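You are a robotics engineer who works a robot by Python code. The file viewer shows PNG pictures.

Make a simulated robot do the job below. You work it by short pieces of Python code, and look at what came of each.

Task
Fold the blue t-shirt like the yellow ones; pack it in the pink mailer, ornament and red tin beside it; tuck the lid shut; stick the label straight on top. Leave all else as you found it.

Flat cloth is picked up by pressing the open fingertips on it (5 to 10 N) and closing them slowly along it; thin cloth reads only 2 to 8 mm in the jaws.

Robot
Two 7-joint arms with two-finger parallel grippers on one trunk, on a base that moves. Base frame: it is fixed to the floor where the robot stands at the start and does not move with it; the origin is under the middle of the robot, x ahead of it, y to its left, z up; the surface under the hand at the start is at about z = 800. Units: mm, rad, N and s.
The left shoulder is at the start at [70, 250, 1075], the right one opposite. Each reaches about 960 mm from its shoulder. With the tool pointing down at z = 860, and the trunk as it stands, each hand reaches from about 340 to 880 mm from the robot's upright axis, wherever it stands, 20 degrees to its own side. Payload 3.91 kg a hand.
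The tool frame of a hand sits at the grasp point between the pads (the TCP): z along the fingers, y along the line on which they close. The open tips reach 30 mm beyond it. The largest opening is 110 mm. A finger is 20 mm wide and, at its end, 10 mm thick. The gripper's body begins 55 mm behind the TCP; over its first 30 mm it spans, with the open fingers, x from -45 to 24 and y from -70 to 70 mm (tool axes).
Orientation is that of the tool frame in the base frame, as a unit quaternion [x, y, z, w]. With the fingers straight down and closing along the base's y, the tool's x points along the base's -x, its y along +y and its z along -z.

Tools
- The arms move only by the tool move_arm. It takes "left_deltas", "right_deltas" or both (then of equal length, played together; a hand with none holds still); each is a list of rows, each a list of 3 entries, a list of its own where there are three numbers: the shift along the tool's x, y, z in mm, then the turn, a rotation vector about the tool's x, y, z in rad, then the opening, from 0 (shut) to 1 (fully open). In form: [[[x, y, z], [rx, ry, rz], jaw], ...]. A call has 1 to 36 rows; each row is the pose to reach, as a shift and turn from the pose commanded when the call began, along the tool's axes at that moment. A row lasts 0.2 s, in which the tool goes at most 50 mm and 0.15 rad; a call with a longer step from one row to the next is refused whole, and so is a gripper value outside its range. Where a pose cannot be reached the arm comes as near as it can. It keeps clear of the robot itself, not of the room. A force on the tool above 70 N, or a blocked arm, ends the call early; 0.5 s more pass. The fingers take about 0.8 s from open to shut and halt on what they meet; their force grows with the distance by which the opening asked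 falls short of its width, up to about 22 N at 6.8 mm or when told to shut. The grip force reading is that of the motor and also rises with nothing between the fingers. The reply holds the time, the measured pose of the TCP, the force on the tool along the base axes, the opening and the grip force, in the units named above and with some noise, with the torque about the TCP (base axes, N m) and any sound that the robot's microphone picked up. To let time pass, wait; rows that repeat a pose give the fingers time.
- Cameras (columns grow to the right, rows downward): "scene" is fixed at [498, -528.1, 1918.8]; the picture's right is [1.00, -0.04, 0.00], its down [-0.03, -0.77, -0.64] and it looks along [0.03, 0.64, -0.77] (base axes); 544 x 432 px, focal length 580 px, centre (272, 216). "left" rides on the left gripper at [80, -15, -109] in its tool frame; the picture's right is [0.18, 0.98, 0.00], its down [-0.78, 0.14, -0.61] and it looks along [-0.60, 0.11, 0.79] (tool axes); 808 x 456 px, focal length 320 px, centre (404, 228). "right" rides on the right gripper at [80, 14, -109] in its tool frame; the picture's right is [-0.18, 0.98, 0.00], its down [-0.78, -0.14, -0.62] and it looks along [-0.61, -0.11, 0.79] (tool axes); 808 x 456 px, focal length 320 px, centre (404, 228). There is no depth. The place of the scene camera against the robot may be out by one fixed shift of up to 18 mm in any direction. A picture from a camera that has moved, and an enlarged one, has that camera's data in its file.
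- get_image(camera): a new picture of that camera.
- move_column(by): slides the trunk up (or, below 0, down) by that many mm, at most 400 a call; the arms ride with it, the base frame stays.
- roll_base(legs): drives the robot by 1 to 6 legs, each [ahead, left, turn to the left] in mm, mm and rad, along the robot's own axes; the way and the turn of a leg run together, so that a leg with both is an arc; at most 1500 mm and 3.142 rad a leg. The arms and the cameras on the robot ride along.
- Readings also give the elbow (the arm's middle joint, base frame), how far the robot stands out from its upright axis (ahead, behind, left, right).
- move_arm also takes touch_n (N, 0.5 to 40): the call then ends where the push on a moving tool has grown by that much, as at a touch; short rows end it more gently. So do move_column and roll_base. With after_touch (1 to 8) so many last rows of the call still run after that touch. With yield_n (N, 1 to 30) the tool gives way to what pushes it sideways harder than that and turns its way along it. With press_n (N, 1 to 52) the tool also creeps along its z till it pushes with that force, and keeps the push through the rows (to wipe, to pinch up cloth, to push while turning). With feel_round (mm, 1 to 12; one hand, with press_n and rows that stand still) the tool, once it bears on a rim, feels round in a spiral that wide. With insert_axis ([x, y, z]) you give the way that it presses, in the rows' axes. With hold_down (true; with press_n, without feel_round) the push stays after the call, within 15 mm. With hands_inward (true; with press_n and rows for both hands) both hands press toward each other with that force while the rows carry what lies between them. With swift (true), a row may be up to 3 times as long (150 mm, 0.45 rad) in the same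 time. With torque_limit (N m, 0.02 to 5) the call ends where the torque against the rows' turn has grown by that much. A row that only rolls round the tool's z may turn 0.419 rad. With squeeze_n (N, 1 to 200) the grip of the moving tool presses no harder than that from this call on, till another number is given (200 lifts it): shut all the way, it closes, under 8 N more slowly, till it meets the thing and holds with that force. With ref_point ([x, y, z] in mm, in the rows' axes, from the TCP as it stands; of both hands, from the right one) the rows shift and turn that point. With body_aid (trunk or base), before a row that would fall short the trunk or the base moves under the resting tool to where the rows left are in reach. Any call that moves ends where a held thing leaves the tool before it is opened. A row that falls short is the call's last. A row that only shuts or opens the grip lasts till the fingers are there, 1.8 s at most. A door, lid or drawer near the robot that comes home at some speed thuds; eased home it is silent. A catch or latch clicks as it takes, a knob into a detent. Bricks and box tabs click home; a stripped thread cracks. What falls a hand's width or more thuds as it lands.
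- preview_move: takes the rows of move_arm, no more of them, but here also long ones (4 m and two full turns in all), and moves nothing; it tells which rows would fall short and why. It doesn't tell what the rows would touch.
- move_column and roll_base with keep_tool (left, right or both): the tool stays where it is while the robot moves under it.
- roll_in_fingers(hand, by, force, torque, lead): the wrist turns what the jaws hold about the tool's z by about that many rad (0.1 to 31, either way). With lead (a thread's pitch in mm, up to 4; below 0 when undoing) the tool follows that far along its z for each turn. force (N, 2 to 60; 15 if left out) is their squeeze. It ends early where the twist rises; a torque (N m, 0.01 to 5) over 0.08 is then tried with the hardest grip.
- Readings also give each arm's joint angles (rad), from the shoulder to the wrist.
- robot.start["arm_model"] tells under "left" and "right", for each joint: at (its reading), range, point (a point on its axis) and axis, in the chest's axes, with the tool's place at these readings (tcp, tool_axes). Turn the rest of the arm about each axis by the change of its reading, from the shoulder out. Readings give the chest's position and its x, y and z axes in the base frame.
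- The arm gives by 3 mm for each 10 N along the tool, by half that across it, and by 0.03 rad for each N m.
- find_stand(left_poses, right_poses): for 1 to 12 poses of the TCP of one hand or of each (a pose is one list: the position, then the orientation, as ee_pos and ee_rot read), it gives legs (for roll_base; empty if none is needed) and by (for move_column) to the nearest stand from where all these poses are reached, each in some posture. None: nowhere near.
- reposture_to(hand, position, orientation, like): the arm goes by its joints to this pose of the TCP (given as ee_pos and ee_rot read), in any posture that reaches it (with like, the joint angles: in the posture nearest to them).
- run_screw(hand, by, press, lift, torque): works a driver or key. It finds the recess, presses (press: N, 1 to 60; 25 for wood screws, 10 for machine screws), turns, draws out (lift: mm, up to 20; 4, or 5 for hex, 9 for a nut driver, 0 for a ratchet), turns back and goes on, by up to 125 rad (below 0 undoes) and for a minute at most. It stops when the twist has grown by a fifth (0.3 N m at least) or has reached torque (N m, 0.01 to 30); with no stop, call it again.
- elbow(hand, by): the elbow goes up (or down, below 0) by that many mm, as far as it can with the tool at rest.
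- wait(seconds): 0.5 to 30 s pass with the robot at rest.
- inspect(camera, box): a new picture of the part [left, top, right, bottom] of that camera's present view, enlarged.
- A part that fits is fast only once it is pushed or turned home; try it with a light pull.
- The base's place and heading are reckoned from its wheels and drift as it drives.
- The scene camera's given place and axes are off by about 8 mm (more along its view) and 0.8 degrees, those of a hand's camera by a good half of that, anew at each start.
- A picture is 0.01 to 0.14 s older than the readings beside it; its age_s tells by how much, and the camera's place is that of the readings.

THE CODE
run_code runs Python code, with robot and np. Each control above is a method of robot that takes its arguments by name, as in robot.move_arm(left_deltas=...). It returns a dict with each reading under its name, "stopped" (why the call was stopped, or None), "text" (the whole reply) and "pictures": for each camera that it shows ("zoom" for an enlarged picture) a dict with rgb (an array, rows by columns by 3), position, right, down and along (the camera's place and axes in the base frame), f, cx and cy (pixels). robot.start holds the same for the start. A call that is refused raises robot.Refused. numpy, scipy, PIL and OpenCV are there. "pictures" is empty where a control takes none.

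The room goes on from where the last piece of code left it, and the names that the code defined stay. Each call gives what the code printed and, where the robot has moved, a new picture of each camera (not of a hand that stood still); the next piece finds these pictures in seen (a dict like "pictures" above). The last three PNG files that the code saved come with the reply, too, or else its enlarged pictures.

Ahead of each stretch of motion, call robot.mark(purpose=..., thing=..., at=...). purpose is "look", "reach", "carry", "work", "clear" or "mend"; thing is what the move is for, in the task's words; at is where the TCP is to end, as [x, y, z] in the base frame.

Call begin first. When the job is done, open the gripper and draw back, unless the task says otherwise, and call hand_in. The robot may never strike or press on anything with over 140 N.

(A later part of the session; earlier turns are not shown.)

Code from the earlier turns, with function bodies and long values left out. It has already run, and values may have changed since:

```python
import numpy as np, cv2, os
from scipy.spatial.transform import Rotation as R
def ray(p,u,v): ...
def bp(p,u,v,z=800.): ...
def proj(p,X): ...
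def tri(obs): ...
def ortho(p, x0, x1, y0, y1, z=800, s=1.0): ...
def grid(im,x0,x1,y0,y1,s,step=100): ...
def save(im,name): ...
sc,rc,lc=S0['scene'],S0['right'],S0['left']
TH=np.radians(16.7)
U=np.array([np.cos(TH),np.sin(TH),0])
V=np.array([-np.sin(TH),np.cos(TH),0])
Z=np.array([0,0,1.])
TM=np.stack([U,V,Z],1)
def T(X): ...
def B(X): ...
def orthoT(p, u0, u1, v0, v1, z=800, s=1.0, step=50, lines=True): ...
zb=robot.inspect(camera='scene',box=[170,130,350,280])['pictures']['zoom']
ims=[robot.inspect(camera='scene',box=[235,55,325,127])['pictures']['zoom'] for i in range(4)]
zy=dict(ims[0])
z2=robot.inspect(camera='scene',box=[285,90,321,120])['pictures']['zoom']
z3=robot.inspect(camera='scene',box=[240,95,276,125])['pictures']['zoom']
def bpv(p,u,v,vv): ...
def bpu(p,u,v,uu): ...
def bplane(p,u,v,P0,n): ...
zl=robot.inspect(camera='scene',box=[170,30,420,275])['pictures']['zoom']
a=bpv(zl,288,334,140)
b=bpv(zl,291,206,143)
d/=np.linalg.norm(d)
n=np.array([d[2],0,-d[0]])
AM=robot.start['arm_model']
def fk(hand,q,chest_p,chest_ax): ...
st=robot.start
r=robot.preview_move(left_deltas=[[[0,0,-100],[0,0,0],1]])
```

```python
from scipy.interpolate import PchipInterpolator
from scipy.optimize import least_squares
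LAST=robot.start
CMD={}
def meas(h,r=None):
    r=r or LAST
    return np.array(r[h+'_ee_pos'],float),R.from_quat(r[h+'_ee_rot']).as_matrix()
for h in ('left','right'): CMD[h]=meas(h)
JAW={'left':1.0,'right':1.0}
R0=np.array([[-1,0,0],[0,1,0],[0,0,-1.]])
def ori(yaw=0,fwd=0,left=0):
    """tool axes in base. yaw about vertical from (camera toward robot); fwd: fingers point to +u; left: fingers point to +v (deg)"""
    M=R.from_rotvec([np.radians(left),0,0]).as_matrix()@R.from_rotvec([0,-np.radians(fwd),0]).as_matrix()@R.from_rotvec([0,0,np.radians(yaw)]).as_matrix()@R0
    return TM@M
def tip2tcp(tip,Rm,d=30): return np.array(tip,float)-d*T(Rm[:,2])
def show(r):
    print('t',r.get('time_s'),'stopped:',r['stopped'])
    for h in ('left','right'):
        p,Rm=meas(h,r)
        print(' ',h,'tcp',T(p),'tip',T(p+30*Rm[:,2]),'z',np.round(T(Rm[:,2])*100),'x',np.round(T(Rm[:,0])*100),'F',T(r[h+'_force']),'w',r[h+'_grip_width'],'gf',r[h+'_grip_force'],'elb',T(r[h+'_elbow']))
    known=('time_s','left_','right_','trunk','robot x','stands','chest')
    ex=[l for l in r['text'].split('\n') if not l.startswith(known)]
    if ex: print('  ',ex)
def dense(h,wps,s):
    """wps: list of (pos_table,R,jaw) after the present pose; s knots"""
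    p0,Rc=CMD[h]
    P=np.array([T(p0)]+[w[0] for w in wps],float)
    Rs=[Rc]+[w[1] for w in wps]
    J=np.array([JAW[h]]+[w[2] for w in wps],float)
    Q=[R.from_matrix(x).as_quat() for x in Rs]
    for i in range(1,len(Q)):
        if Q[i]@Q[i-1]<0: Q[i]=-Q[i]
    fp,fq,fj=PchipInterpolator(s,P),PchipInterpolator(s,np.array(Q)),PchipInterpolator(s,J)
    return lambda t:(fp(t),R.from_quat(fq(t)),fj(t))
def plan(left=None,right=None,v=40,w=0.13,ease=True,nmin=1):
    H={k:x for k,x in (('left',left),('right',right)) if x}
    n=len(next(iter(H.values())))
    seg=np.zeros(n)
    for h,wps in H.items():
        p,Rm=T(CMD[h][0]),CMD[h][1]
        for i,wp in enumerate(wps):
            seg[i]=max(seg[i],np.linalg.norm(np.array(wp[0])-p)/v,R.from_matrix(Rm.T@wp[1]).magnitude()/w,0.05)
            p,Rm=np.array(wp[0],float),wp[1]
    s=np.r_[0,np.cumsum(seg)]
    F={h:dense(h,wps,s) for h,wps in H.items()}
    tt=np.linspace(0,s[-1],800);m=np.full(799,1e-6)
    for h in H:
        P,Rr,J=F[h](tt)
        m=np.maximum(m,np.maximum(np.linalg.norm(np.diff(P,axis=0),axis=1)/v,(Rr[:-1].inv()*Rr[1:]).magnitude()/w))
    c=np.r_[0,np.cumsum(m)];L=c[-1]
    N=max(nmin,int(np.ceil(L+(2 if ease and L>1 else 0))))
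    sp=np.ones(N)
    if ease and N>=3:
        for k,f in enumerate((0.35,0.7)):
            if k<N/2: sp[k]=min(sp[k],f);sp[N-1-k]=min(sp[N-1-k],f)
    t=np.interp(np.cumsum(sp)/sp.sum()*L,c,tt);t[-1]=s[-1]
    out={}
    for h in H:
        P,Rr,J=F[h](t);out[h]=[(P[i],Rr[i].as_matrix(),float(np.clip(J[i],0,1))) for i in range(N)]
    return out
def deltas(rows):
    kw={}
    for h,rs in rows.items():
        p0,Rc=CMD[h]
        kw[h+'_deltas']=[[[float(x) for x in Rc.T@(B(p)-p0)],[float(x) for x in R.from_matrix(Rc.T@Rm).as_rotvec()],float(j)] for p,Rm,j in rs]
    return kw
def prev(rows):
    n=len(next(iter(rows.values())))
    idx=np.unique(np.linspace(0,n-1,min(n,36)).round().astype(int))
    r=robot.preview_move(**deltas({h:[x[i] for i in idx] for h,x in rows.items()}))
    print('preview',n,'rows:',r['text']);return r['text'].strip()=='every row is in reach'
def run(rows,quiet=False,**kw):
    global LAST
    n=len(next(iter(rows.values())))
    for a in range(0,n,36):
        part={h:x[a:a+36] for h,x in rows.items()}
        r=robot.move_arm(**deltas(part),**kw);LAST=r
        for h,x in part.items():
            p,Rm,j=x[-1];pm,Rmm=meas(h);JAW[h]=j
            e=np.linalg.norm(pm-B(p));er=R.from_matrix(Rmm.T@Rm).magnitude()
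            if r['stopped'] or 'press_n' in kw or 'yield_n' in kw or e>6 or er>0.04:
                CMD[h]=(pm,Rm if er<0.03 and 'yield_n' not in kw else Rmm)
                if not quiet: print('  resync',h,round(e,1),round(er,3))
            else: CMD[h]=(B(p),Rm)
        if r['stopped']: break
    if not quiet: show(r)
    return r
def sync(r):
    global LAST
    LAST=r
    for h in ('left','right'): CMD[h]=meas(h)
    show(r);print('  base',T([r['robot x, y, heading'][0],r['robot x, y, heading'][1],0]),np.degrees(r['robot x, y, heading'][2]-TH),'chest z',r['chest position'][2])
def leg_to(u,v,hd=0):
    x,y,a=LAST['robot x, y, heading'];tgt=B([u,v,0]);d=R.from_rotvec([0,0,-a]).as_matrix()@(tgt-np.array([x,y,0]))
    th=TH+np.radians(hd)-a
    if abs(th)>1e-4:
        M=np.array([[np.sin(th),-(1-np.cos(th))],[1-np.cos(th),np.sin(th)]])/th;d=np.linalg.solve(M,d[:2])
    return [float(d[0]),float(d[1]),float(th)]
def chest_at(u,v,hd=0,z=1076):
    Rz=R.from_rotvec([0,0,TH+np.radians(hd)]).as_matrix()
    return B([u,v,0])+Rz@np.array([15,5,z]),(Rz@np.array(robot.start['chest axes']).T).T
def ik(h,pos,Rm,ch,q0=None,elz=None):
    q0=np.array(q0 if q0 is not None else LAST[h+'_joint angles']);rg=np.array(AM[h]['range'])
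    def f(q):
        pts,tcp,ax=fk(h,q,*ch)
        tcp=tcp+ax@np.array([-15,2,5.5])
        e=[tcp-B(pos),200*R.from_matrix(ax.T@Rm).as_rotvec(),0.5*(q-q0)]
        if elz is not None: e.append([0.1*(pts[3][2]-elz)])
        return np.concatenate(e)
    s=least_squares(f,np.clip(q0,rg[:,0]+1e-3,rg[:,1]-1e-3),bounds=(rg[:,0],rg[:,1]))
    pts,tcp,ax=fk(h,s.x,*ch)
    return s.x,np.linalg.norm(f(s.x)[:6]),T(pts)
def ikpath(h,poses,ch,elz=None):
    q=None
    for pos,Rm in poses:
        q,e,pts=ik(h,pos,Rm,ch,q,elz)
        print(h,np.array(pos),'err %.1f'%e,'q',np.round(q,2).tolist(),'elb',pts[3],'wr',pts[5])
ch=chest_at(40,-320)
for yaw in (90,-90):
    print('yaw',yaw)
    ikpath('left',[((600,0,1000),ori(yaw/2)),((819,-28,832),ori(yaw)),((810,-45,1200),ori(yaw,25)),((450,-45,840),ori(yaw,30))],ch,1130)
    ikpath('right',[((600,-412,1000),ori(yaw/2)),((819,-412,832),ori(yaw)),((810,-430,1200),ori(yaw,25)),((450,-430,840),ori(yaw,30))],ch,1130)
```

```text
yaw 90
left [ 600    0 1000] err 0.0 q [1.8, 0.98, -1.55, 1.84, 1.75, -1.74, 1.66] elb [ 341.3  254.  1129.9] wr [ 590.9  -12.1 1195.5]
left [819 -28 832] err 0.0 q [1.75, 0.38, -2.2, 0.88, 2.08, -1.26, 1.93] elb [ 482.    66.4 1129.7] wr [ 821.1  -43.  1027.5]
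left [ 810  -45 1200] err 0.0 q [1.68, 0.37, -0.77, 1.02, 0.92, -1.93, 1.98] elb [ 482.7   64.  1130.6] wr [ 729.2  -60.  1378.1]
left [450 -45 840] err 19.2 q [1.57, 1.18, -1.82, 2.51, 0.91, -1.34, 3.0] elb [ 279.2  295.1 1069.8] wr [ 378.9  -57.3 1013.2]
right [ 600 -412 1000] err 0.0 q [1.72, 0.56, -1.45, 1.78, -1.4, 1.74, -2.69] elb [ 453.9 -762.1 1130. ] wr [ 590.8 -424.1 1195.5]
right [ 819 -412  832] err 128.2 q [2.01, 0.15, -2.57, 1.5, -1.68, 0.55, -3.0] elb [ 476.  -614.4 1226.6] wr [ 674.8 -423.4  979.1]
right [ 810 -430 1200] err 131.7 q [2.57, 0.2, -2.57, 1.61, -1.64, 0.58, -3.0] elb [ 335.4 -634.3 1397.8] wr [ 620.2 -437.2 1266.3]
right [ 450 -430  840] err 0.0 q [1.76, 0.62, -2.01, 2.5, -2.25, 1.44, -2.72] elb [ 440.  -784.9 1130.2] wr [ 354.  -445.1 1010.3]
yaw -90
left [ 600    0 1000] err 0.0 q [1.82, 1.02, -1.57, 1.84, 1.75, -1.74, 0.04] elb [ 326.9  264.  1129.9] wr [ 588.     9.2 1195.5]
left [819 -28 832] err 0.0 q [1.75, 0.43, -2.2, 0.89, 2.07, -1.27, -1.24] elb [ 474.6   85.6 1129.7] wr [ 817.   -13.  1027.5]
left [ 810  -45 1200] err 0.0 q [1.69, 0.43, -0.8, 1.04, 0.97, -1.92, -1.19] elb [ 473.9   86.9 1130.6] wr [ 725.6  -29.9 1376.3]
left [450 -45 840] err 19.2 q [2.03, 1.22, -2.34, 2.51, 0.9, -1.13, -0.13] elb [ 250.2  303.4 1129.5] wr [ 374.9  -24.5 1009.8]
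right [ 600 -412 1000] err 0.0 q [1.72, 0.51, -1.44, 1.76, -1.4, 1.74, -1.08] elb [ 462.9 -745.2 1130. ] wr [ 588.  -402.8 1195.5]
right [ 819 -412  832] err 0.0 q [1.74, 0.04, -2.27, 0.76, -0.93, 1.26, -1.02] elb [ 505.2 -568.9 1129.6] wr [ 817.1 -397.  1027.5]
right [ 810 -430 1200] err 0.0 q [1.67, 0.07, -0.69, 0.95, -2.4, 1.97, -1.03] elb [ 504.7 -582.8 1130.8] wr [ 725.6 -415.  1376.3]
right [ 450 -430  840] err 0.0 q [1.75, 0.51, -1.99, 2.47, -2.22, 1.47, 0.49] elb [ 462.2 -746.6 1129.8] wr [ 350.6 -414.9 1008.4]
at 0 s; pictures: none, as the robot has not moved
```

```python
robot.mark(purpose='reach',thing='blue t-shirt',at=B([819,-30,885]).tolist())
leg=leg_to(20,-290);print(leg)
r=robot.roll_base(legs=[leg]);sync(r)
rows=plan(left=[((620,-25,950),ori(45),0.7),((817,-32,890),ori(90),0.47)],
          right=[((660,-412,990),ori(-45),0.7),((817,-411,890),ori(-90),0.47)])
ok=prev(rows)
x,y,a=LAST['robot x, y, heading']
ch=(np.array(LAST['chest position']),LAST['chest axes'])
ikpath('left',[(p,Rm) for p,Rm,j in rows['left'][::3]+rows['left'][-1:]],ch,1080)
```

```text
[60.64357083701243, -281.71248607251505, 0.290469985083053]
t 2.4 stopped: None
  left tcp [481.1  59.5 937.7] tip [481.1  59.6 907.7] z [   0.    1. -100.] x [-100.   -0.   -0.] F [0.1 0.2 0.1] w 110.0 gf 0.1 elb [ 226.5  337.3 1074.1]
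  right tcp [ 508.1 -409.3 1042. ] tip [ 508.  -409.4 1012. ] z [  -0.   -0. -100.] x [-100.    0.    0.] F [ 0.   0.1 -0.3] w 110.0 gf 0.2 elb [ 403.1 -765.3 1177.8]
  base [  16.7 -290.     0. ] 0.316846515385451 chest z 1076.0
preview 15 rows: every row is in reach
left [486.8  53.2 939.5] err 0.0 q [1.58, 1.24, -1.4, 2.17, 1.67, -1.72, 0.98] elb [ 238.1  331.7 1080. ] wr [ 471.8   49.4 1135. ]
left [537.6   7.8 948. ] err 0.0 q [1.58, 1.04, -1.38, 2.03, 1.66, -1.74, 1.36] elb [ 308.9  294.8 1080. ] wr [ 524.4    0.  1143.5]
left [607.2 -23.3 950. ] err 0.0 q [1.58, 0.85, -1.39, 1.79, 1.61, -1.75, 1.67] elb [ 367.3  248.2 1080. ] wr [ 597.4  -34.9 1145.5]
left [690.9 -29.3 938.2] err 0.0 q [1.58, 0.69, -1.43, 1.47, 1.56, -1.72, 1.86] elb [ 410.6  198.9 1080. ] wr [ 685.8  -43.6 1133.7]
left [783.1 -31.8 904.3] err 0.0 q [1.58, 0.47, -1.51, 1.0, 1.55, -1.63, 1.98] elb [ 454.8  123.6 1080. ] wr [ 783.2  -47.  1099.8]
left [817. -32. 890.] err 0.0 q [1.58, 0.35, -1.56, 0.76, 1.57, -1.59, 1.98] elb [ 471.1   80.6 1080. ] wr [ 819.1  -47.  1085.5]
at 2 s; pictures: scene, right, left
```

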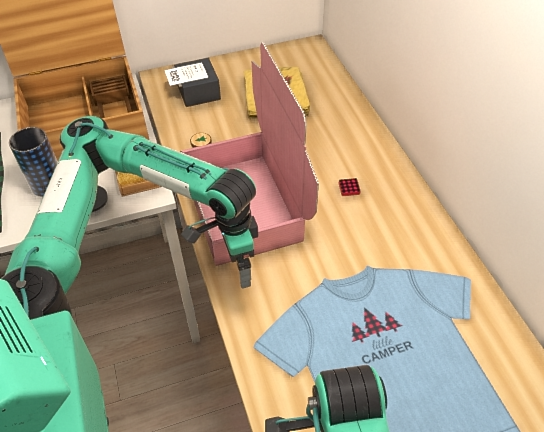

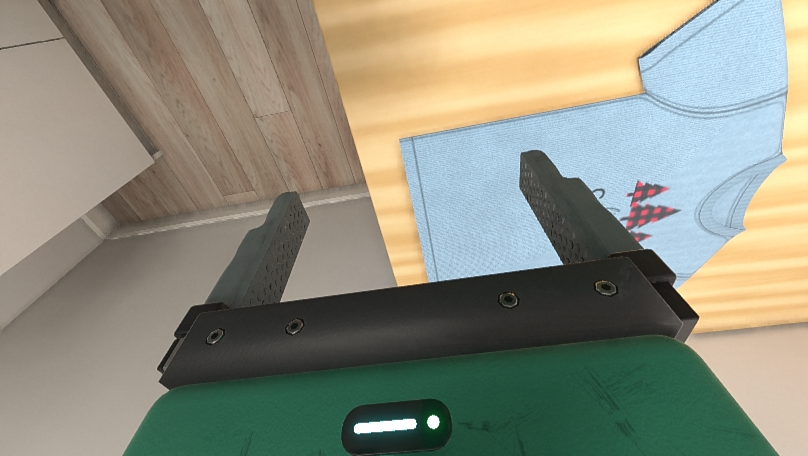

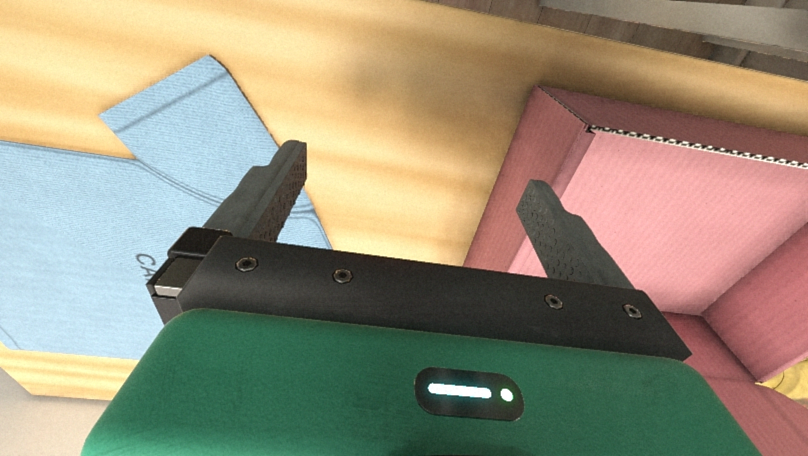

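```python
S1=dict(seen)
ZLAB=robot.inspect(camera='scene',box=[150,45,240,117])['pictures']['zoom']
ZBOX=robot.inspect(camera='scene',box=[170,120,330,275])['pictures']['zoom']
ZLB=robot.inspect(camera='left',box=[500,60,700,180])['pictures']['zoom']
ZY2=robot.inspect(camera='left',box=[700,300,808,440])['pictures']['zoom']
a=orthoT(S1['right'],420,950,-500,100,803,1.2);b=orthoT(S1['left'],420,950,-300,500,803,1.2)
save(ZLAB['rgb'],'z1.png');save(ZLB['rgb'],'z2.png');save(np.hstack([b,a]),'o1.png')
```

```text
at 2 s; pictures: z1.png, z2.png, o1.png
```

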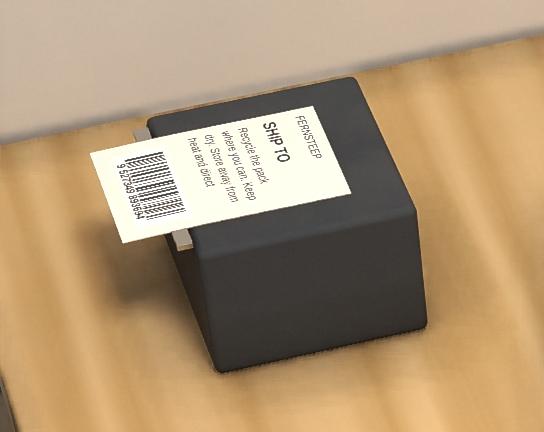

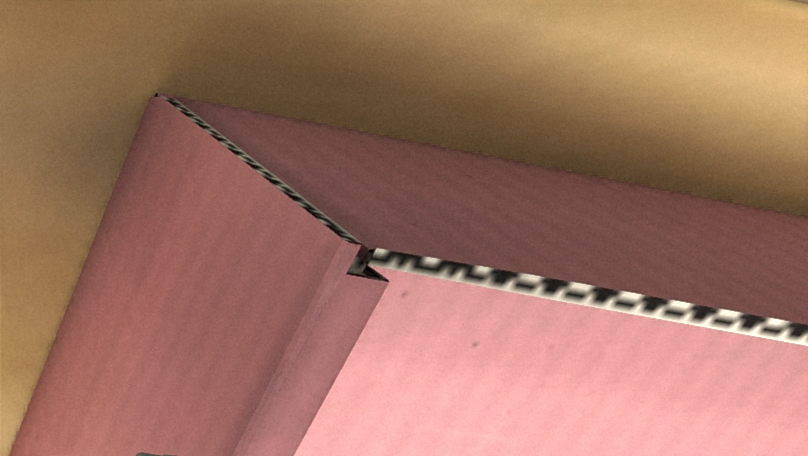

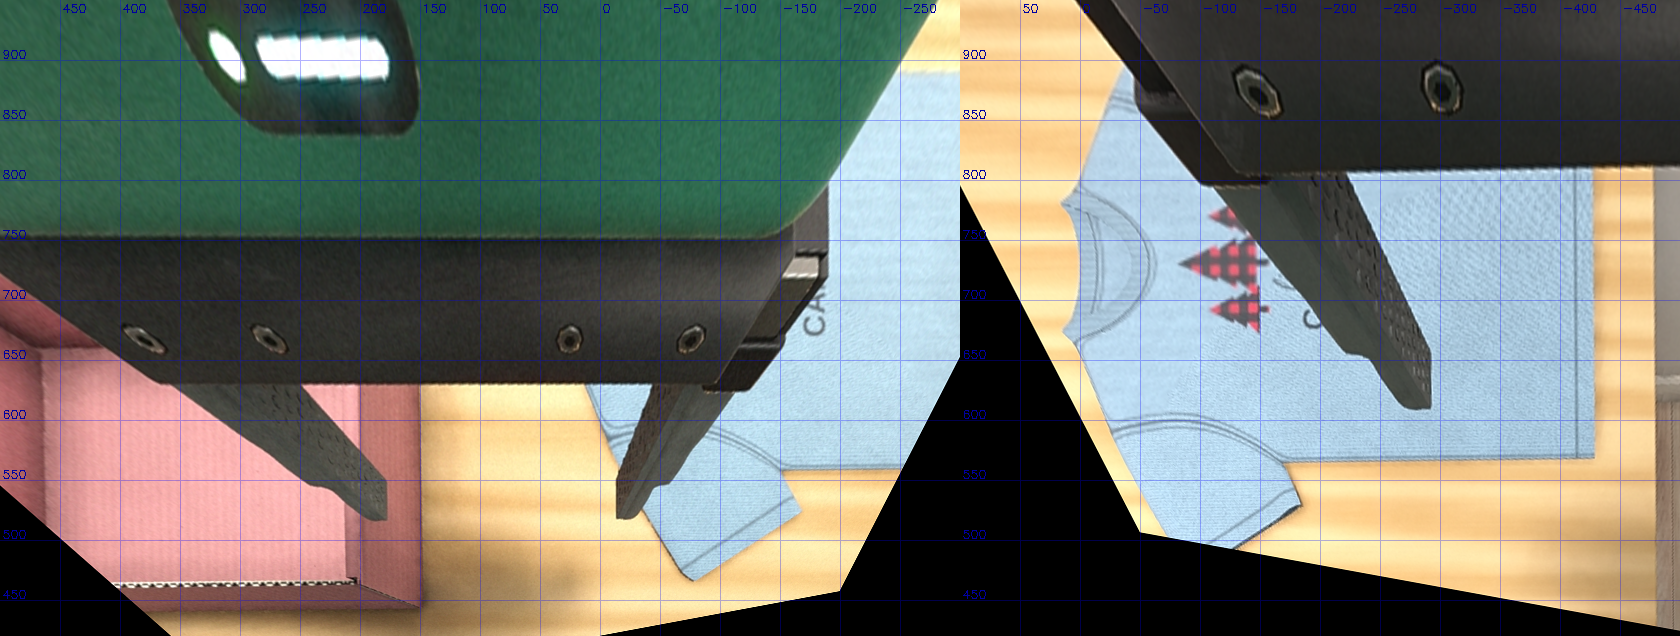

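```python
FT={h:[robot.inspect(camera=h,box=b)['pictures']['zoom'] for b in bs] for h,bs in (('left',[[240,115,375,191],[470,155,605,231]]),('right',[[230,165,365,241],[470,125,605,201]]))}
FTpose={h:meas(h) for h in FT}
rows=plan(left=[((620,-25,950),ori(45),0.7),((817,-30,885),ori(90),0.47)],
          right=[((660,-410,990),ori(-45),0.7),((817,-406,885),ori(-90),0.47)])
r=run(rows)
save(np.vstack([np.hstack([x['rgb'] for x in FT['left']]),np.hstack([x['rgb'] for x in FT['right']])]),'ft.png')
```

```text
t 5.9 stopped: None
  left tcp [816.5 -29.1 884.6] tip [816.4 -29.  854.6] z [  -0.    0. -100.] x [  -0. -100.   -0.] F [0.  0.4 0.1] w 52.0 gf 0.1 elb [ 457.4  115.4 1061. ]
  right tcp [ 816.6 -406.7  885.4] tip [ 816.6 -406.8  855.4] z [   0.   -0. -100.] x [  0. 100.  -0.] F [-0.2 -0.  -0.1] w 52.0 gf 0.0 elb [ 483.8 -604.3 1101. ]
   ["left joints allow a turn about the tool's z of: [4.887, -1.047]", "right joints allow a turn about the tool's z of: [4.014, -1.92]"]
at 6 s; pictures: scene, right, left, ft.png
```

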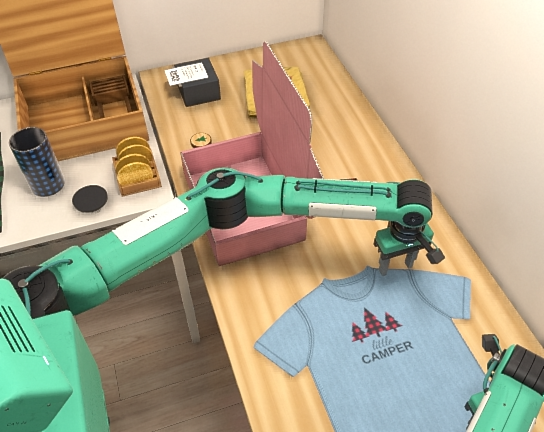

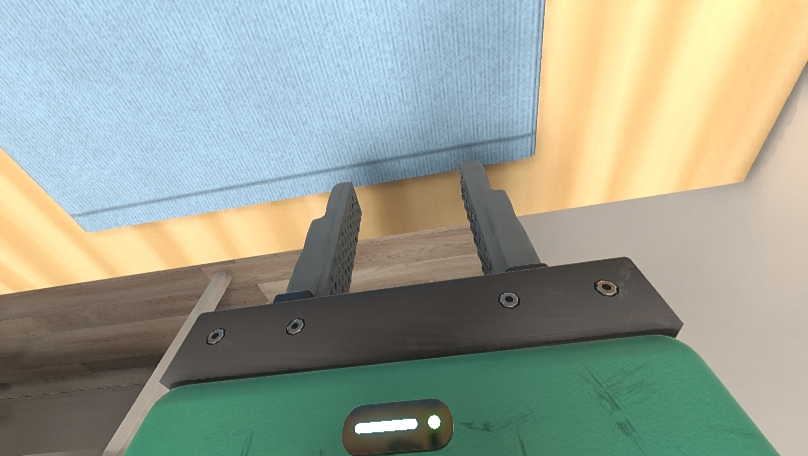

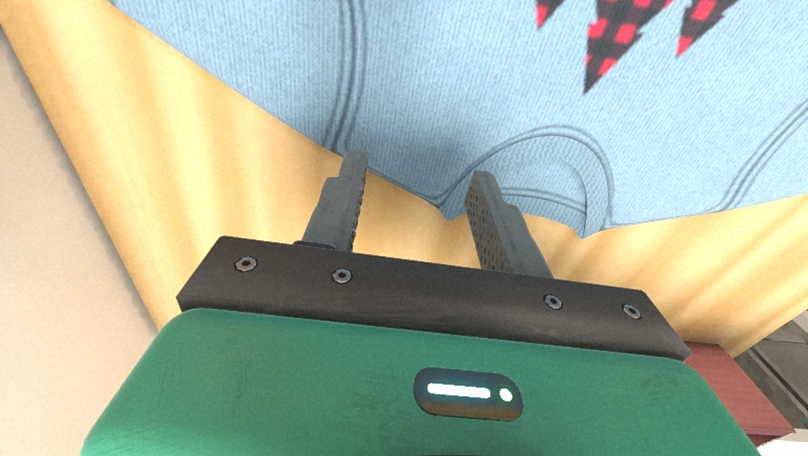

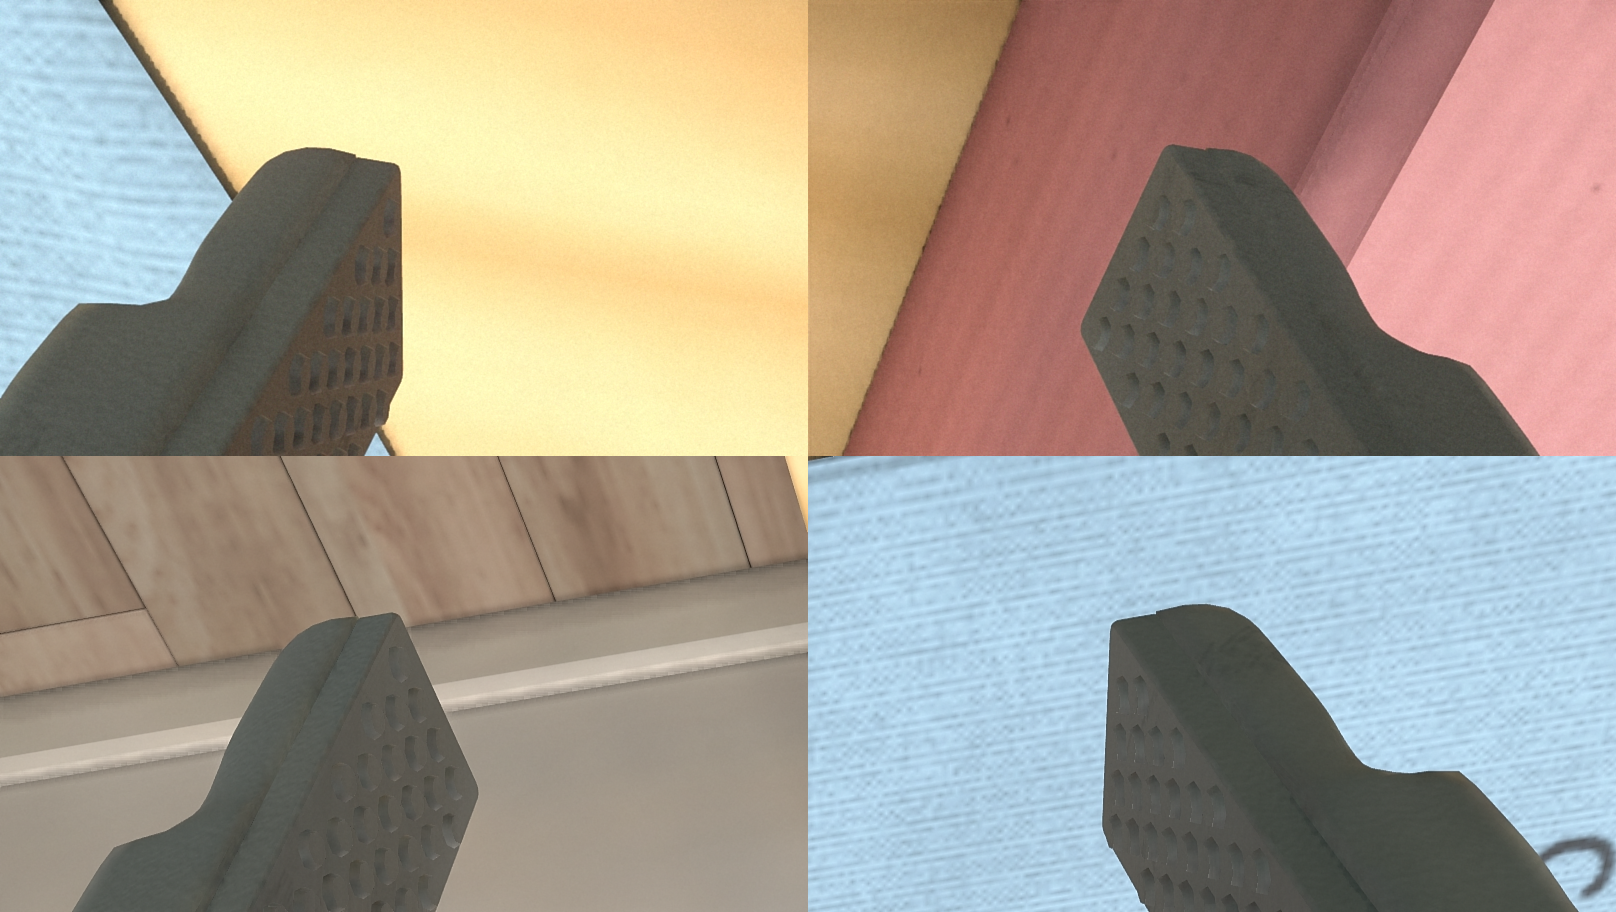

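```python
S2=dict(seen)
ZB2=robot.inspect(camera='scene',box=[170,120,330,275])['pictures']['zoom']
ZB3=robot.inspect(camera='scene',box=[270,130,380,230])['pictures']['zoom']
save(np.hstack([ZBOX['rgb'],ZB2['rgb']]),'z1.png');save(ZB3['rgb'],'z2.png')
print(LAST['left_joint angles'])
ch=(np.array(LAST['chest position']),LAST['chest axes'])
print(T(fk('left',LAST['left_joint angles'],*ch)[0]))
a=orthoT(S2['left'],600,1000,-200,200,803,2,step=20);b=orthoT(S2['right'],600,1000,-520,-220,803,2,step=20)
save(np.hstack([a,b]),'o1.png')
```

```text
[1.527, 0.442, -1.422, 0.909, 1.449, -1.635, 2.03]
[[  91.5 -115.8 1074.8]
 [  91.3  -40.2 1074.9]
 [ 199.5   11.4 1070. ]
 [ 460.7  114.  1060.8]
 [ 575.6   79.6 1067.4]
 [ 800.7  -31.3 1086.2]
 [ 801.4  -31.  1031.2]]
at 6 s; pictures: z1.png, z2.png, o1.png
```

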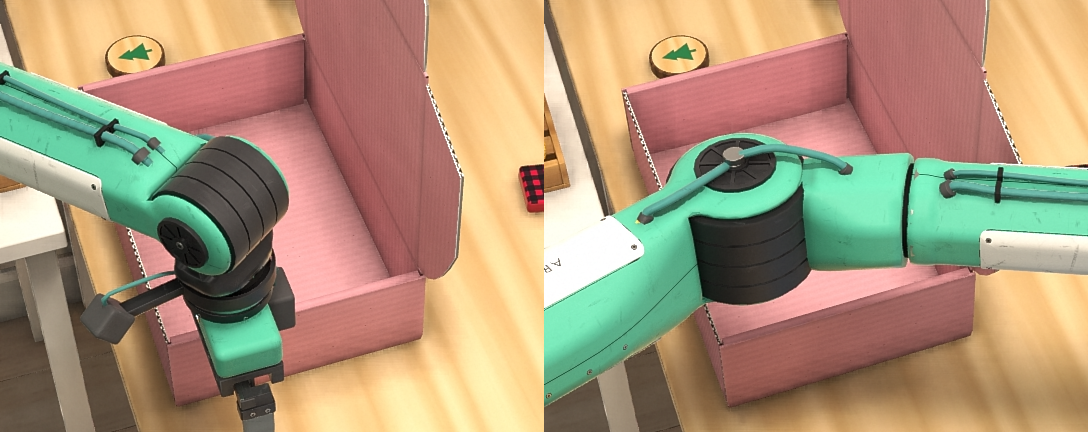

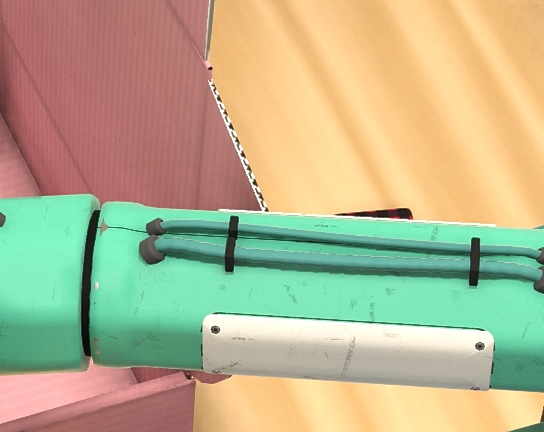

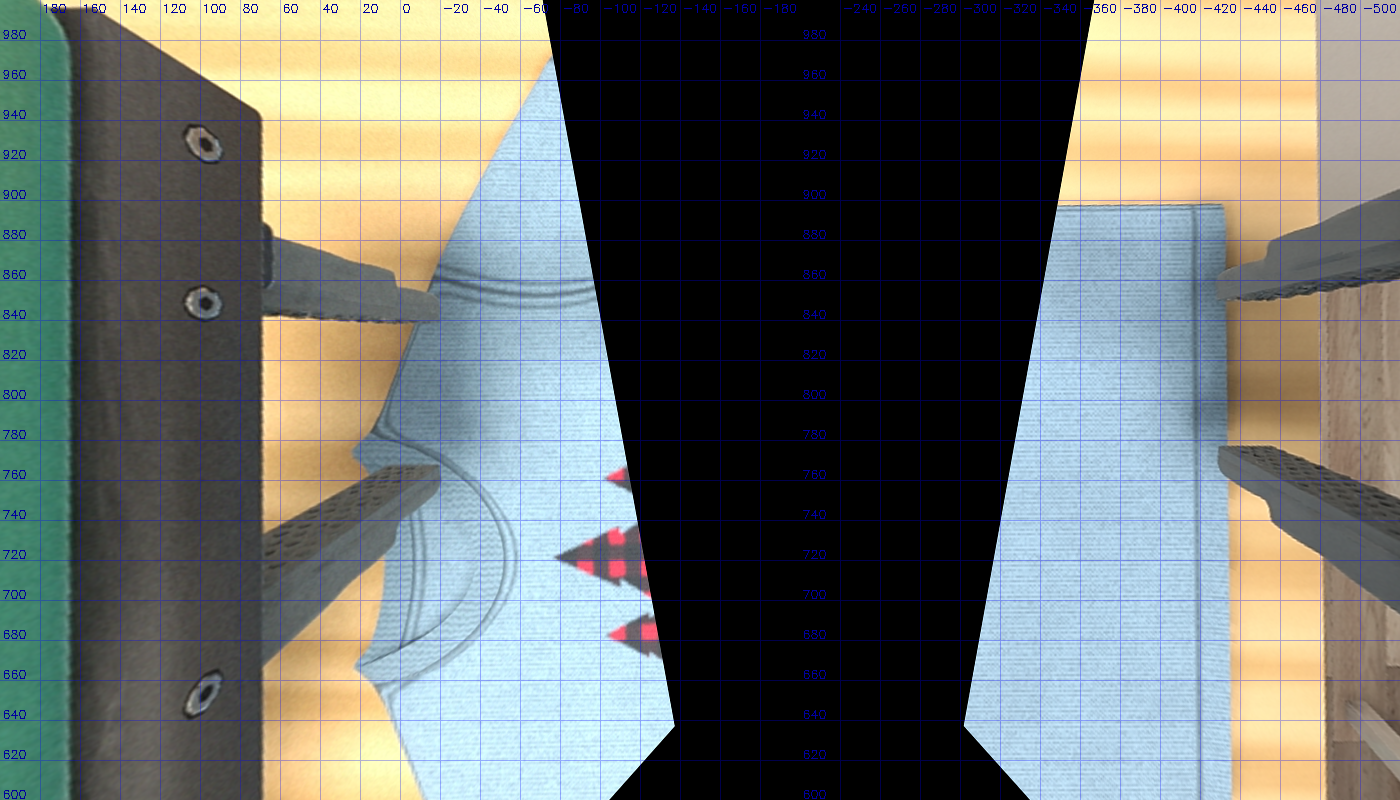

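```python
def toolcam(p,pose):
    P,Rm=pose
    return Rm.T@(p['position']-P),Rm.T@np.stack([p['right'],p['down'],p['along']],1)
NOM={h:toolcam(FT[h][0],FTpose[h]) for h in FT}
print(NOM)
FO={'left':[(0,(10,-55,30),(400,165)),(0,(-10,-55,30),(402,380)),(1,(10,55,30),(362,146)),(1,(-10,55,30),(273,330))],
    'right':[(0,(10,-55,30),(398,157)),(0,(-10,-55,30),(479,337)),(1,(10,55,30),(304,167)),(1,(-10,55,30),(295,370))]}
CAL={'left':np.zeros(6),'right':np.zeros(6),'scene':np.zeros(6)}
def corr(p,c):
    """c: shift (camera axes), rotvec (camera axes)"""
    A=np.stack([p['right'],p['down'],p['along']],1)
    q=dict(p);q['position']=p['position']+A@c[:3];A2=A@R.from_rotvec(c[3:]).as_matrix()
    q['right'],q['down'],q['along']=A2.T;return q
def fres(h,c):
    P,Rm=FTpose[h]
    return np.concatenate([(proj(corr(FT[h][i],c),P+Rm@np.array(X,float))-np.array(uv))/6 for i,X,uv in FO[h]])
for h in FT:
    print(h,'before',fres(h,np.zeros(6)))
    s=least_squares(lambda c:np.r_[fres(h,c)/0.5,c[:3]/3,c[3:]/0.006],np.zeros(6))
    CAL[h]=s.x;print(h,s.x[:3],np.degrees(s.x[3:]),fres(h,s.x))
def C(name,p=None): return corr(p if p is not None else seen[name],CAL[name])
a=orthoT(C('left',S2['left']),540,1000,-200,200,803,2,step=20);b=orthoT(C('right',S2['right']),540,1000,-520,-220,803,2,step=20)
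save(np.hstack([a,b]),'o1.png')
```

```text
{'left': (array([  79.4,  -15.3, -109.8]), array([[ 0.2, -0.8, -0.6],
       [ 1. ,  0.1,  0.1],
       [-0. , -0.6,  0.8]])), 'right': (array([  79.9,   13.1, -108.2]), array([[-0.2, -0.8, -0.6],
       [ 1. , -0.1, -0.1],
       [ 0. , -0.6,  0.8]]))}
left before [-14.3   4.  -13.4   5.3 -13.2   4.5 -13.    5.7]
left [-5.7  1.7 -0.3] [-0.3 -0.3  0.1] [ 0.1 -0.7  0.1  0.7  0.1 -0.7 -0.5  0.8]
right before [-2.3 -6.6 -1.4 -4.6  0.3 -5.2 -0.  -1.8]
right [-0.9 -2.4 -1.5] [-0.1  0.1  0.6] [-0.3 -0.8  0.6  0.4 -0.1 -1.1 -0.1  1.6]
at 6 s; pictures: o1.png
```

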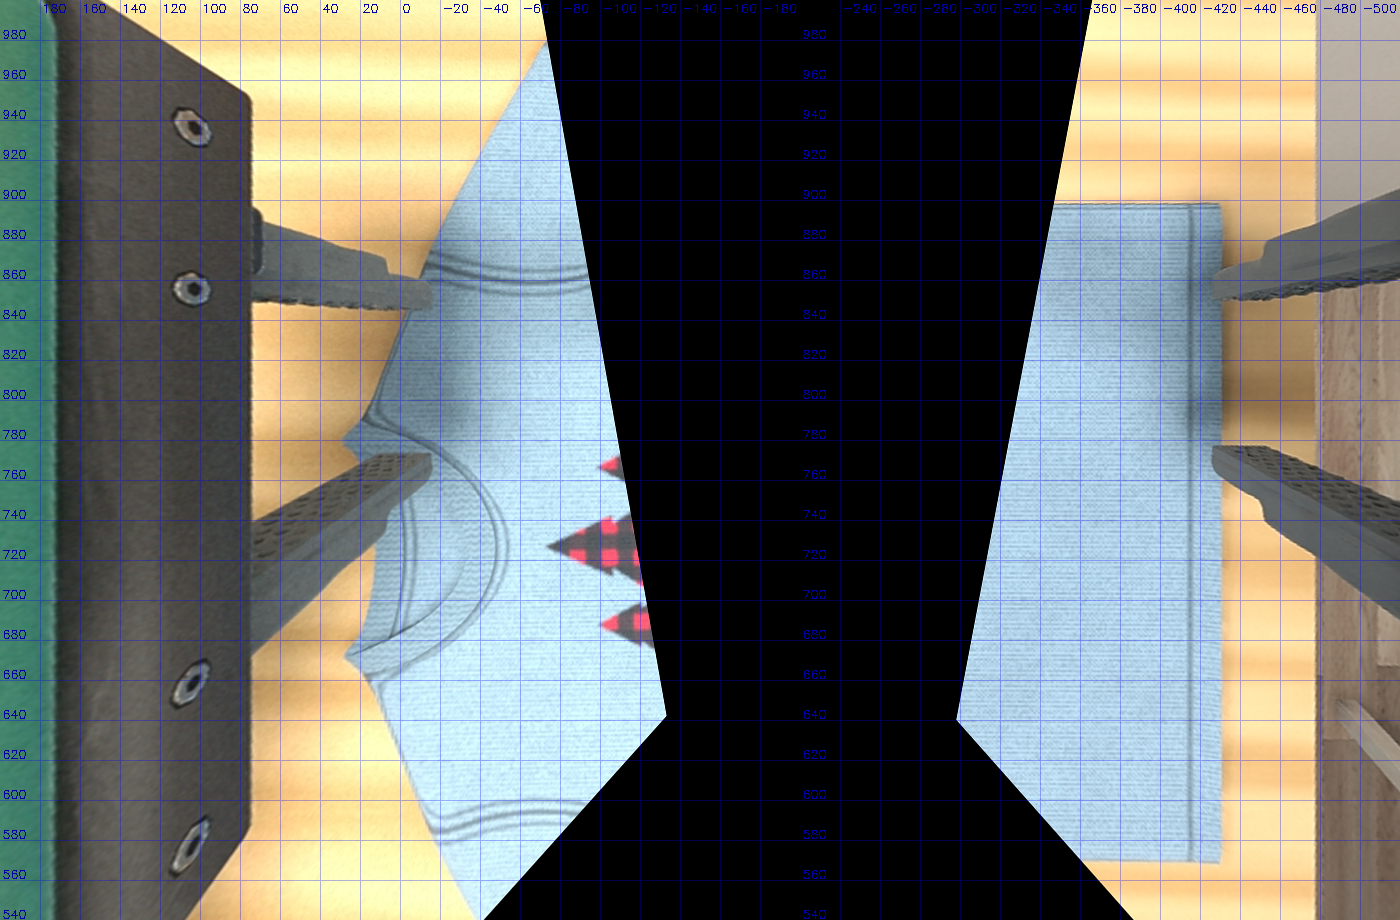

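```python
robot.mark(purpose='mend',thing='pink mailer (clear its flap with the left elbow)',at=B([817,-30,885]).tolist())
keep=dict(CMD)
r=robot.elbow(hand='left',by=110);LAST=r;show(r)
robot.mark(purpose='reach',thing='blue t-shirt',at=B([815.5,-22,833]).tolist())
r=run(plan(left=[((815.5,-22,842),ori(90),0.47)],right=[((822.5,-411,842),ori(-90),0.47)],v=25))
def hold(h,jaws):
    p,Rm=CMD[h];return [(T(p),Rm,j) for j in jaws]
def pinch(hands,f=7,pre=7,n=8):
    rows={h:hold(h,[JAW[h]]*pre+list(np.linspace(JAW[h],0,n+1)[1:])+[0]) for h in hands}
    return run(rows,press_n=f)
robot.mark(purpose='work',thing='blue t-shirt',at=B([815.5,-22,833]).tolist())
r=pinch(['left','right'],7)
```

```text
t 7.7 stopped: None
  left tcp [816.9 -30.9 885.4] tip [816.9 -30.9 855.4] z [   0.    0. -100.] x [  -0. -100.    0.] F [0.2 0.  0.3] w 52.0 gf 0.1 elb [ 455.    65.  1194.9]
  right tcp [ 816.6 -406.9  885.4] tip [ 816.6 -407.   855.4] z [   0.   -0. -100.] x [ -0. 100.  -0.] F [-0.1  0.1 -0.1] w 52.0 gf 0.2 elb [ 482.8 -604.3 1102. ]
t 9.6 stopped: None
  left tcp [814.2 -21.9 841.5] tip [814.2 -21.9 811.5] z [  -0.    0. -100.] x [  -0. -100.   -0.] F [ 0.1  0.2 -0.1] w 52.0 gf 0.0 elb [ 459.6   90.8 1151. ]
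  right tcp [ 821.7 -411.8  842.5] tip [ 821.8 -411.8  812.5] z [   0.   -0. -100.] x [ -0. 100.  -0.] F [ 0.1  0.1 -0.2] w 52.0 gf 0.0 elb [ 485.2 -599.6 1080. ]
   ["left joints allow a turn about the tool's z of: [4.887, -1.047]", "right joints allow a turn about the tool's z of: [4.014, -1.92]"]
  resync left 6.3 0.005
  resync right 8.1 0.004
t 18.1 stopped: None
  left tcp [814.2 -22.9 835.9] tip [814.1 -23.  805.9] z [  -0.   -0. -100.] x [   0. -100.    0.] F [-1.1  0.3  7.7] w 6.5 gf 3.4 elb [ 460.4   90.4 1144. ]
  right tcp [ 821.7 -412.3  834. ] tip [ 821.8 -412.3  804. ] z [   0.    0. -100.] x [  0. 100.   0.] F [1.1 0.7 6.5] w 6.5 gf 3.5 elb [ 485.7 -597.7 1074. ]
   ["left joints allow a turn about the tool's z of: [4.887, -1.222]", "right joints allow a turn about the tool's z of: [4.014, -1.92]"]
at 18 s; pictures: scene, right, left
```

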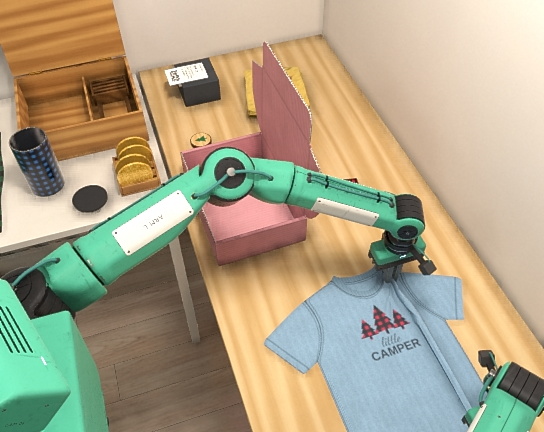

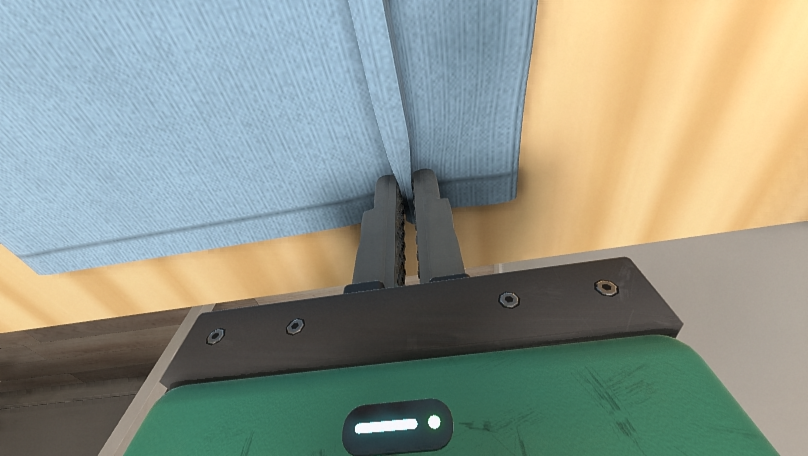

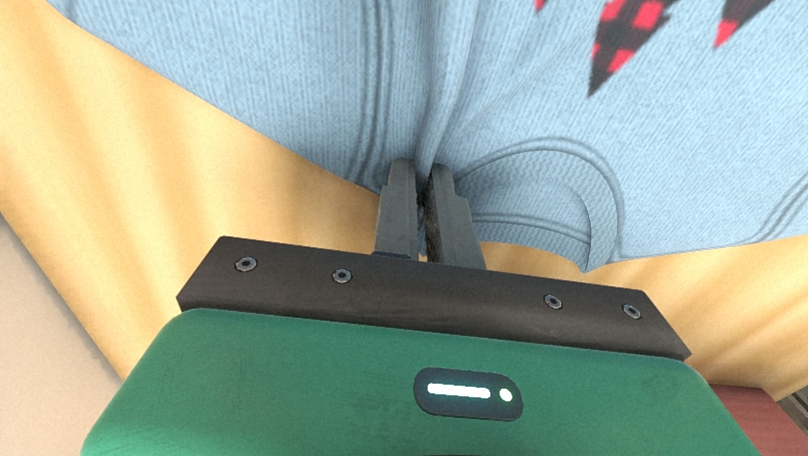

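```python
print(LAST['text'])
r=robot.inspect(camera='right',box=[330,130,490,250]);print(r['text'])
r2=robot.inspect(camera='left',box=[345,110,505,230])
r=robot.wait(seconds=0.5);show(r);LAST=r
```

```text
time_s: 18.1
left_ee_pos: [786.4, 212.0, 835.9]
left_ee_rot: [0.803, -0.596, 0.001, 0.002]
left_force: [-1.2, 0.0, 7.7]
left_mean force: [-0.6, 0.03, 6.57]
left_ft_torque: [-0.05, 0.07, 0.0]
left_grip_width: 6.5
left_grip_force: 3.4
left_joint angles: [1.789, 0.365, -2.26, 0.904, 2.131, -1.234, 1.944]
left_elbow: [415.0, 218.9, 1144.0]
right_ee_pos: [905.5, -158.8, 834.0]
right_ee_rot: [0.597, 0.802, 0.002, 0.001]
right_force: [0.9, 1.0, 6.5]
right_mean force: [0.2, 0.47, 6.27]
right_ft_torque: [0.0, -0.08, 0.0]
right_grip_width: 6.5
right_grip_force: 3.5
right_joint angles: [1.578, 0.201, -1.737, 0.787, -1.461, 1.443, -0.988]
right_elbow: [637.0, -432.9, 1074.0]
left joints allow a turn about the tool's z of: [4.887, -1.222]
right joints allow a turn about the tool's z of: [4.014, -1.92]
trunk travel left (down, up): [-510.0, 430.0]
robot x, y, heading: [99.4, -273.0, 0.297]
stands out: [860.0, 290.0, 460.0, 390.0]
chest position: [117.8, -265.4, 1076.0]
chest axes: [[0.957, 0.2895, -0.0167], [-0.2896, 0.9572, -0.0003], [0.0159, 0.0051, 0.9999]]
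3.80 times; it has an f, cx and cy of its own
t 18.6 stopped: None
  left tcp [814.2 -22.8 835.9] tip [814.1 -22.9 805.9] z [  -0.   -0. -100.] x [   0. -100.    0.] F [-1.1  0.3  8.1] w 6.5 gf 3.1 elb [ 460.4   90.4 1144. ]
  right tcp [ 821.8 -412.3  834. ] tip [ 821.9 -412.3  804. ] z [   0.    0. -100.] x [  0. 100.   0.] F [1.2 0.8 6.5] w 6.5 gf 4.2 elb [ 485.7 -597.7 1074. ]
at 19 s; pictures: scene, 044_zoom.png, 045_zoom.png
```

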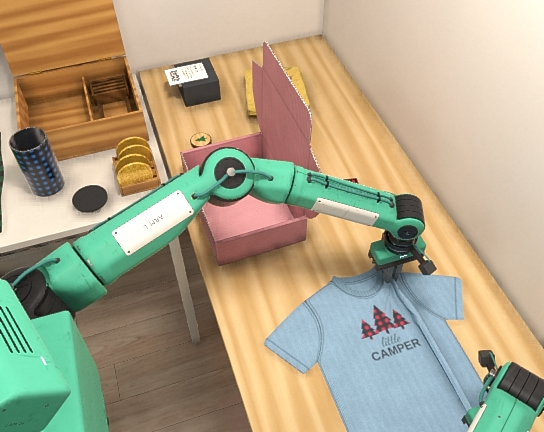

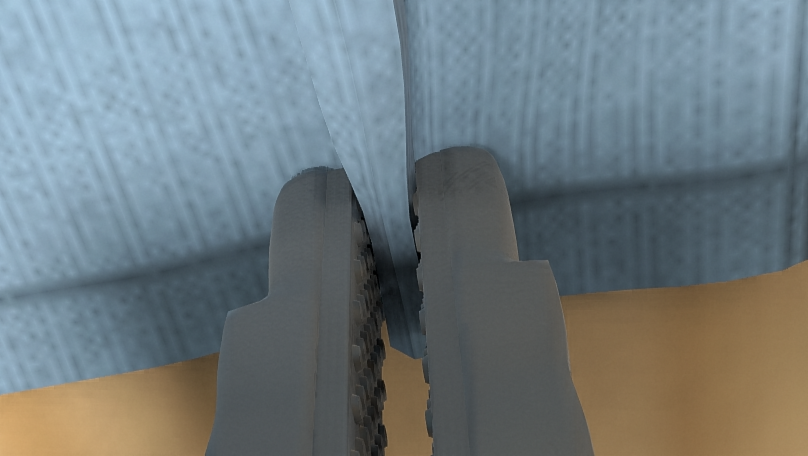

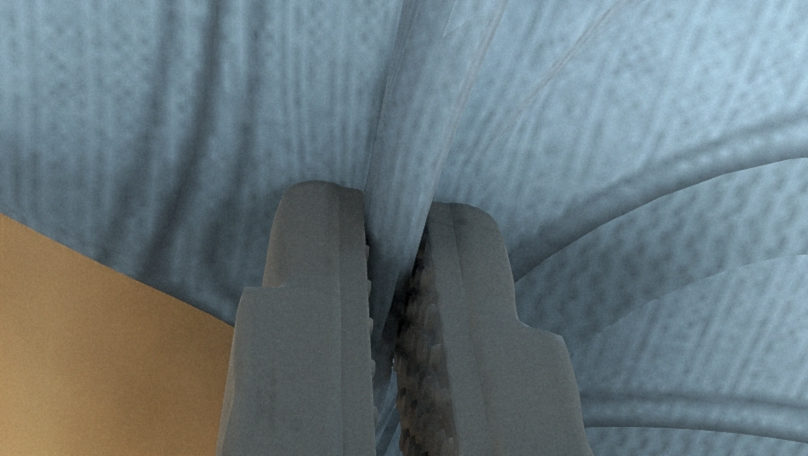

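```python
r=run({h:hold(h,[0]) for h in ('left','right')})
if min(r['left_grip_force'],r['right_grip_force'])>10:
    r=run(plan(left=[((816,-22,900),ori(90,4),0)],right=[((822,-413,900),ori(-90,4),0)],v=25))
```

```text
t 18.9 stopped: None
  left tcp [814.2 -22.8 835.9] tip [814.1 -22.9 805.9] z [  -0.   -0. -100.] x [   0. -100.    0.] F [-1.2  0.2  7.9] w 6.5 gf 3.1 elb [ 460.4   90.4 1144. ]
  right tcp [ 821.8 -412.3  834. ] tip [ 821.9 -412.3  804. ] z [   0.    0. -100.] x [  0. 100.   0.] F [1.3 0.9 6.6] w 6.5 gf 3.6 elb [ 485.7 -597.7 1074. ]
   ["left joints allow a turn about the tool's z of: [4.887, -1.222]", "right joints allow a turn about the tool's z of: [4.014, -1.92]"]
at 19 s; pictures: scene
```

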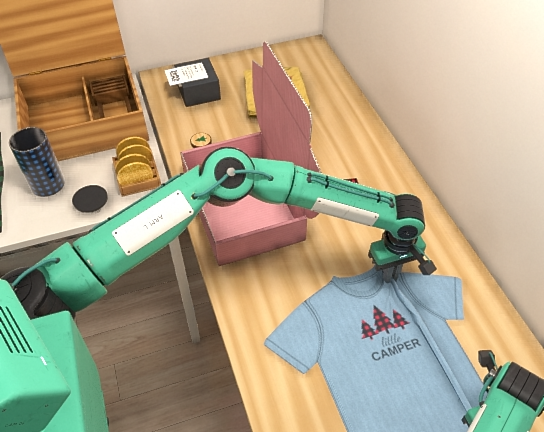

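```python
r=run(plan(left=[((814.5,-22.5,850),ori(90),0)],right=[((822,-412.5,848),ori(-90),0)],v=5))
a=robot.inspect(camera='right',box=[300,110,520,250]);b=robot.inspect(camera='left',box=[315,100,535,240])
```

```text
t 20.5 stopped: None
  left tcp [814.4 -21.7 847.1] tip [814.4 -21.8 817.1] z [  -0.   -0. -100.] x [  -0. -100.    0.] F [ 0.2 -0.1 -0.2] w 4.0 gf 22.1 elb [ 457.1  103.9 1135.1]
  right tcp [ 821.8 -412.3  843.3] tip [ 821.7 -412.4  813.3] z [  -0.   -0. -100.] x [  0. 100.  -0.] F [-0.1  0.4 -0.5] w 3.8 gf 21.8 elb [ 485.3 -599.6 1080. ]
   ["left joints allow a turn about the tool's z of: [4.887, -1.222]", "right joints allow a turn about the tool's z of: [4.014, -1.92]"]
at 21 s; pictures: scene, right, left, 051_zoom.png, 052_zoom.png
```

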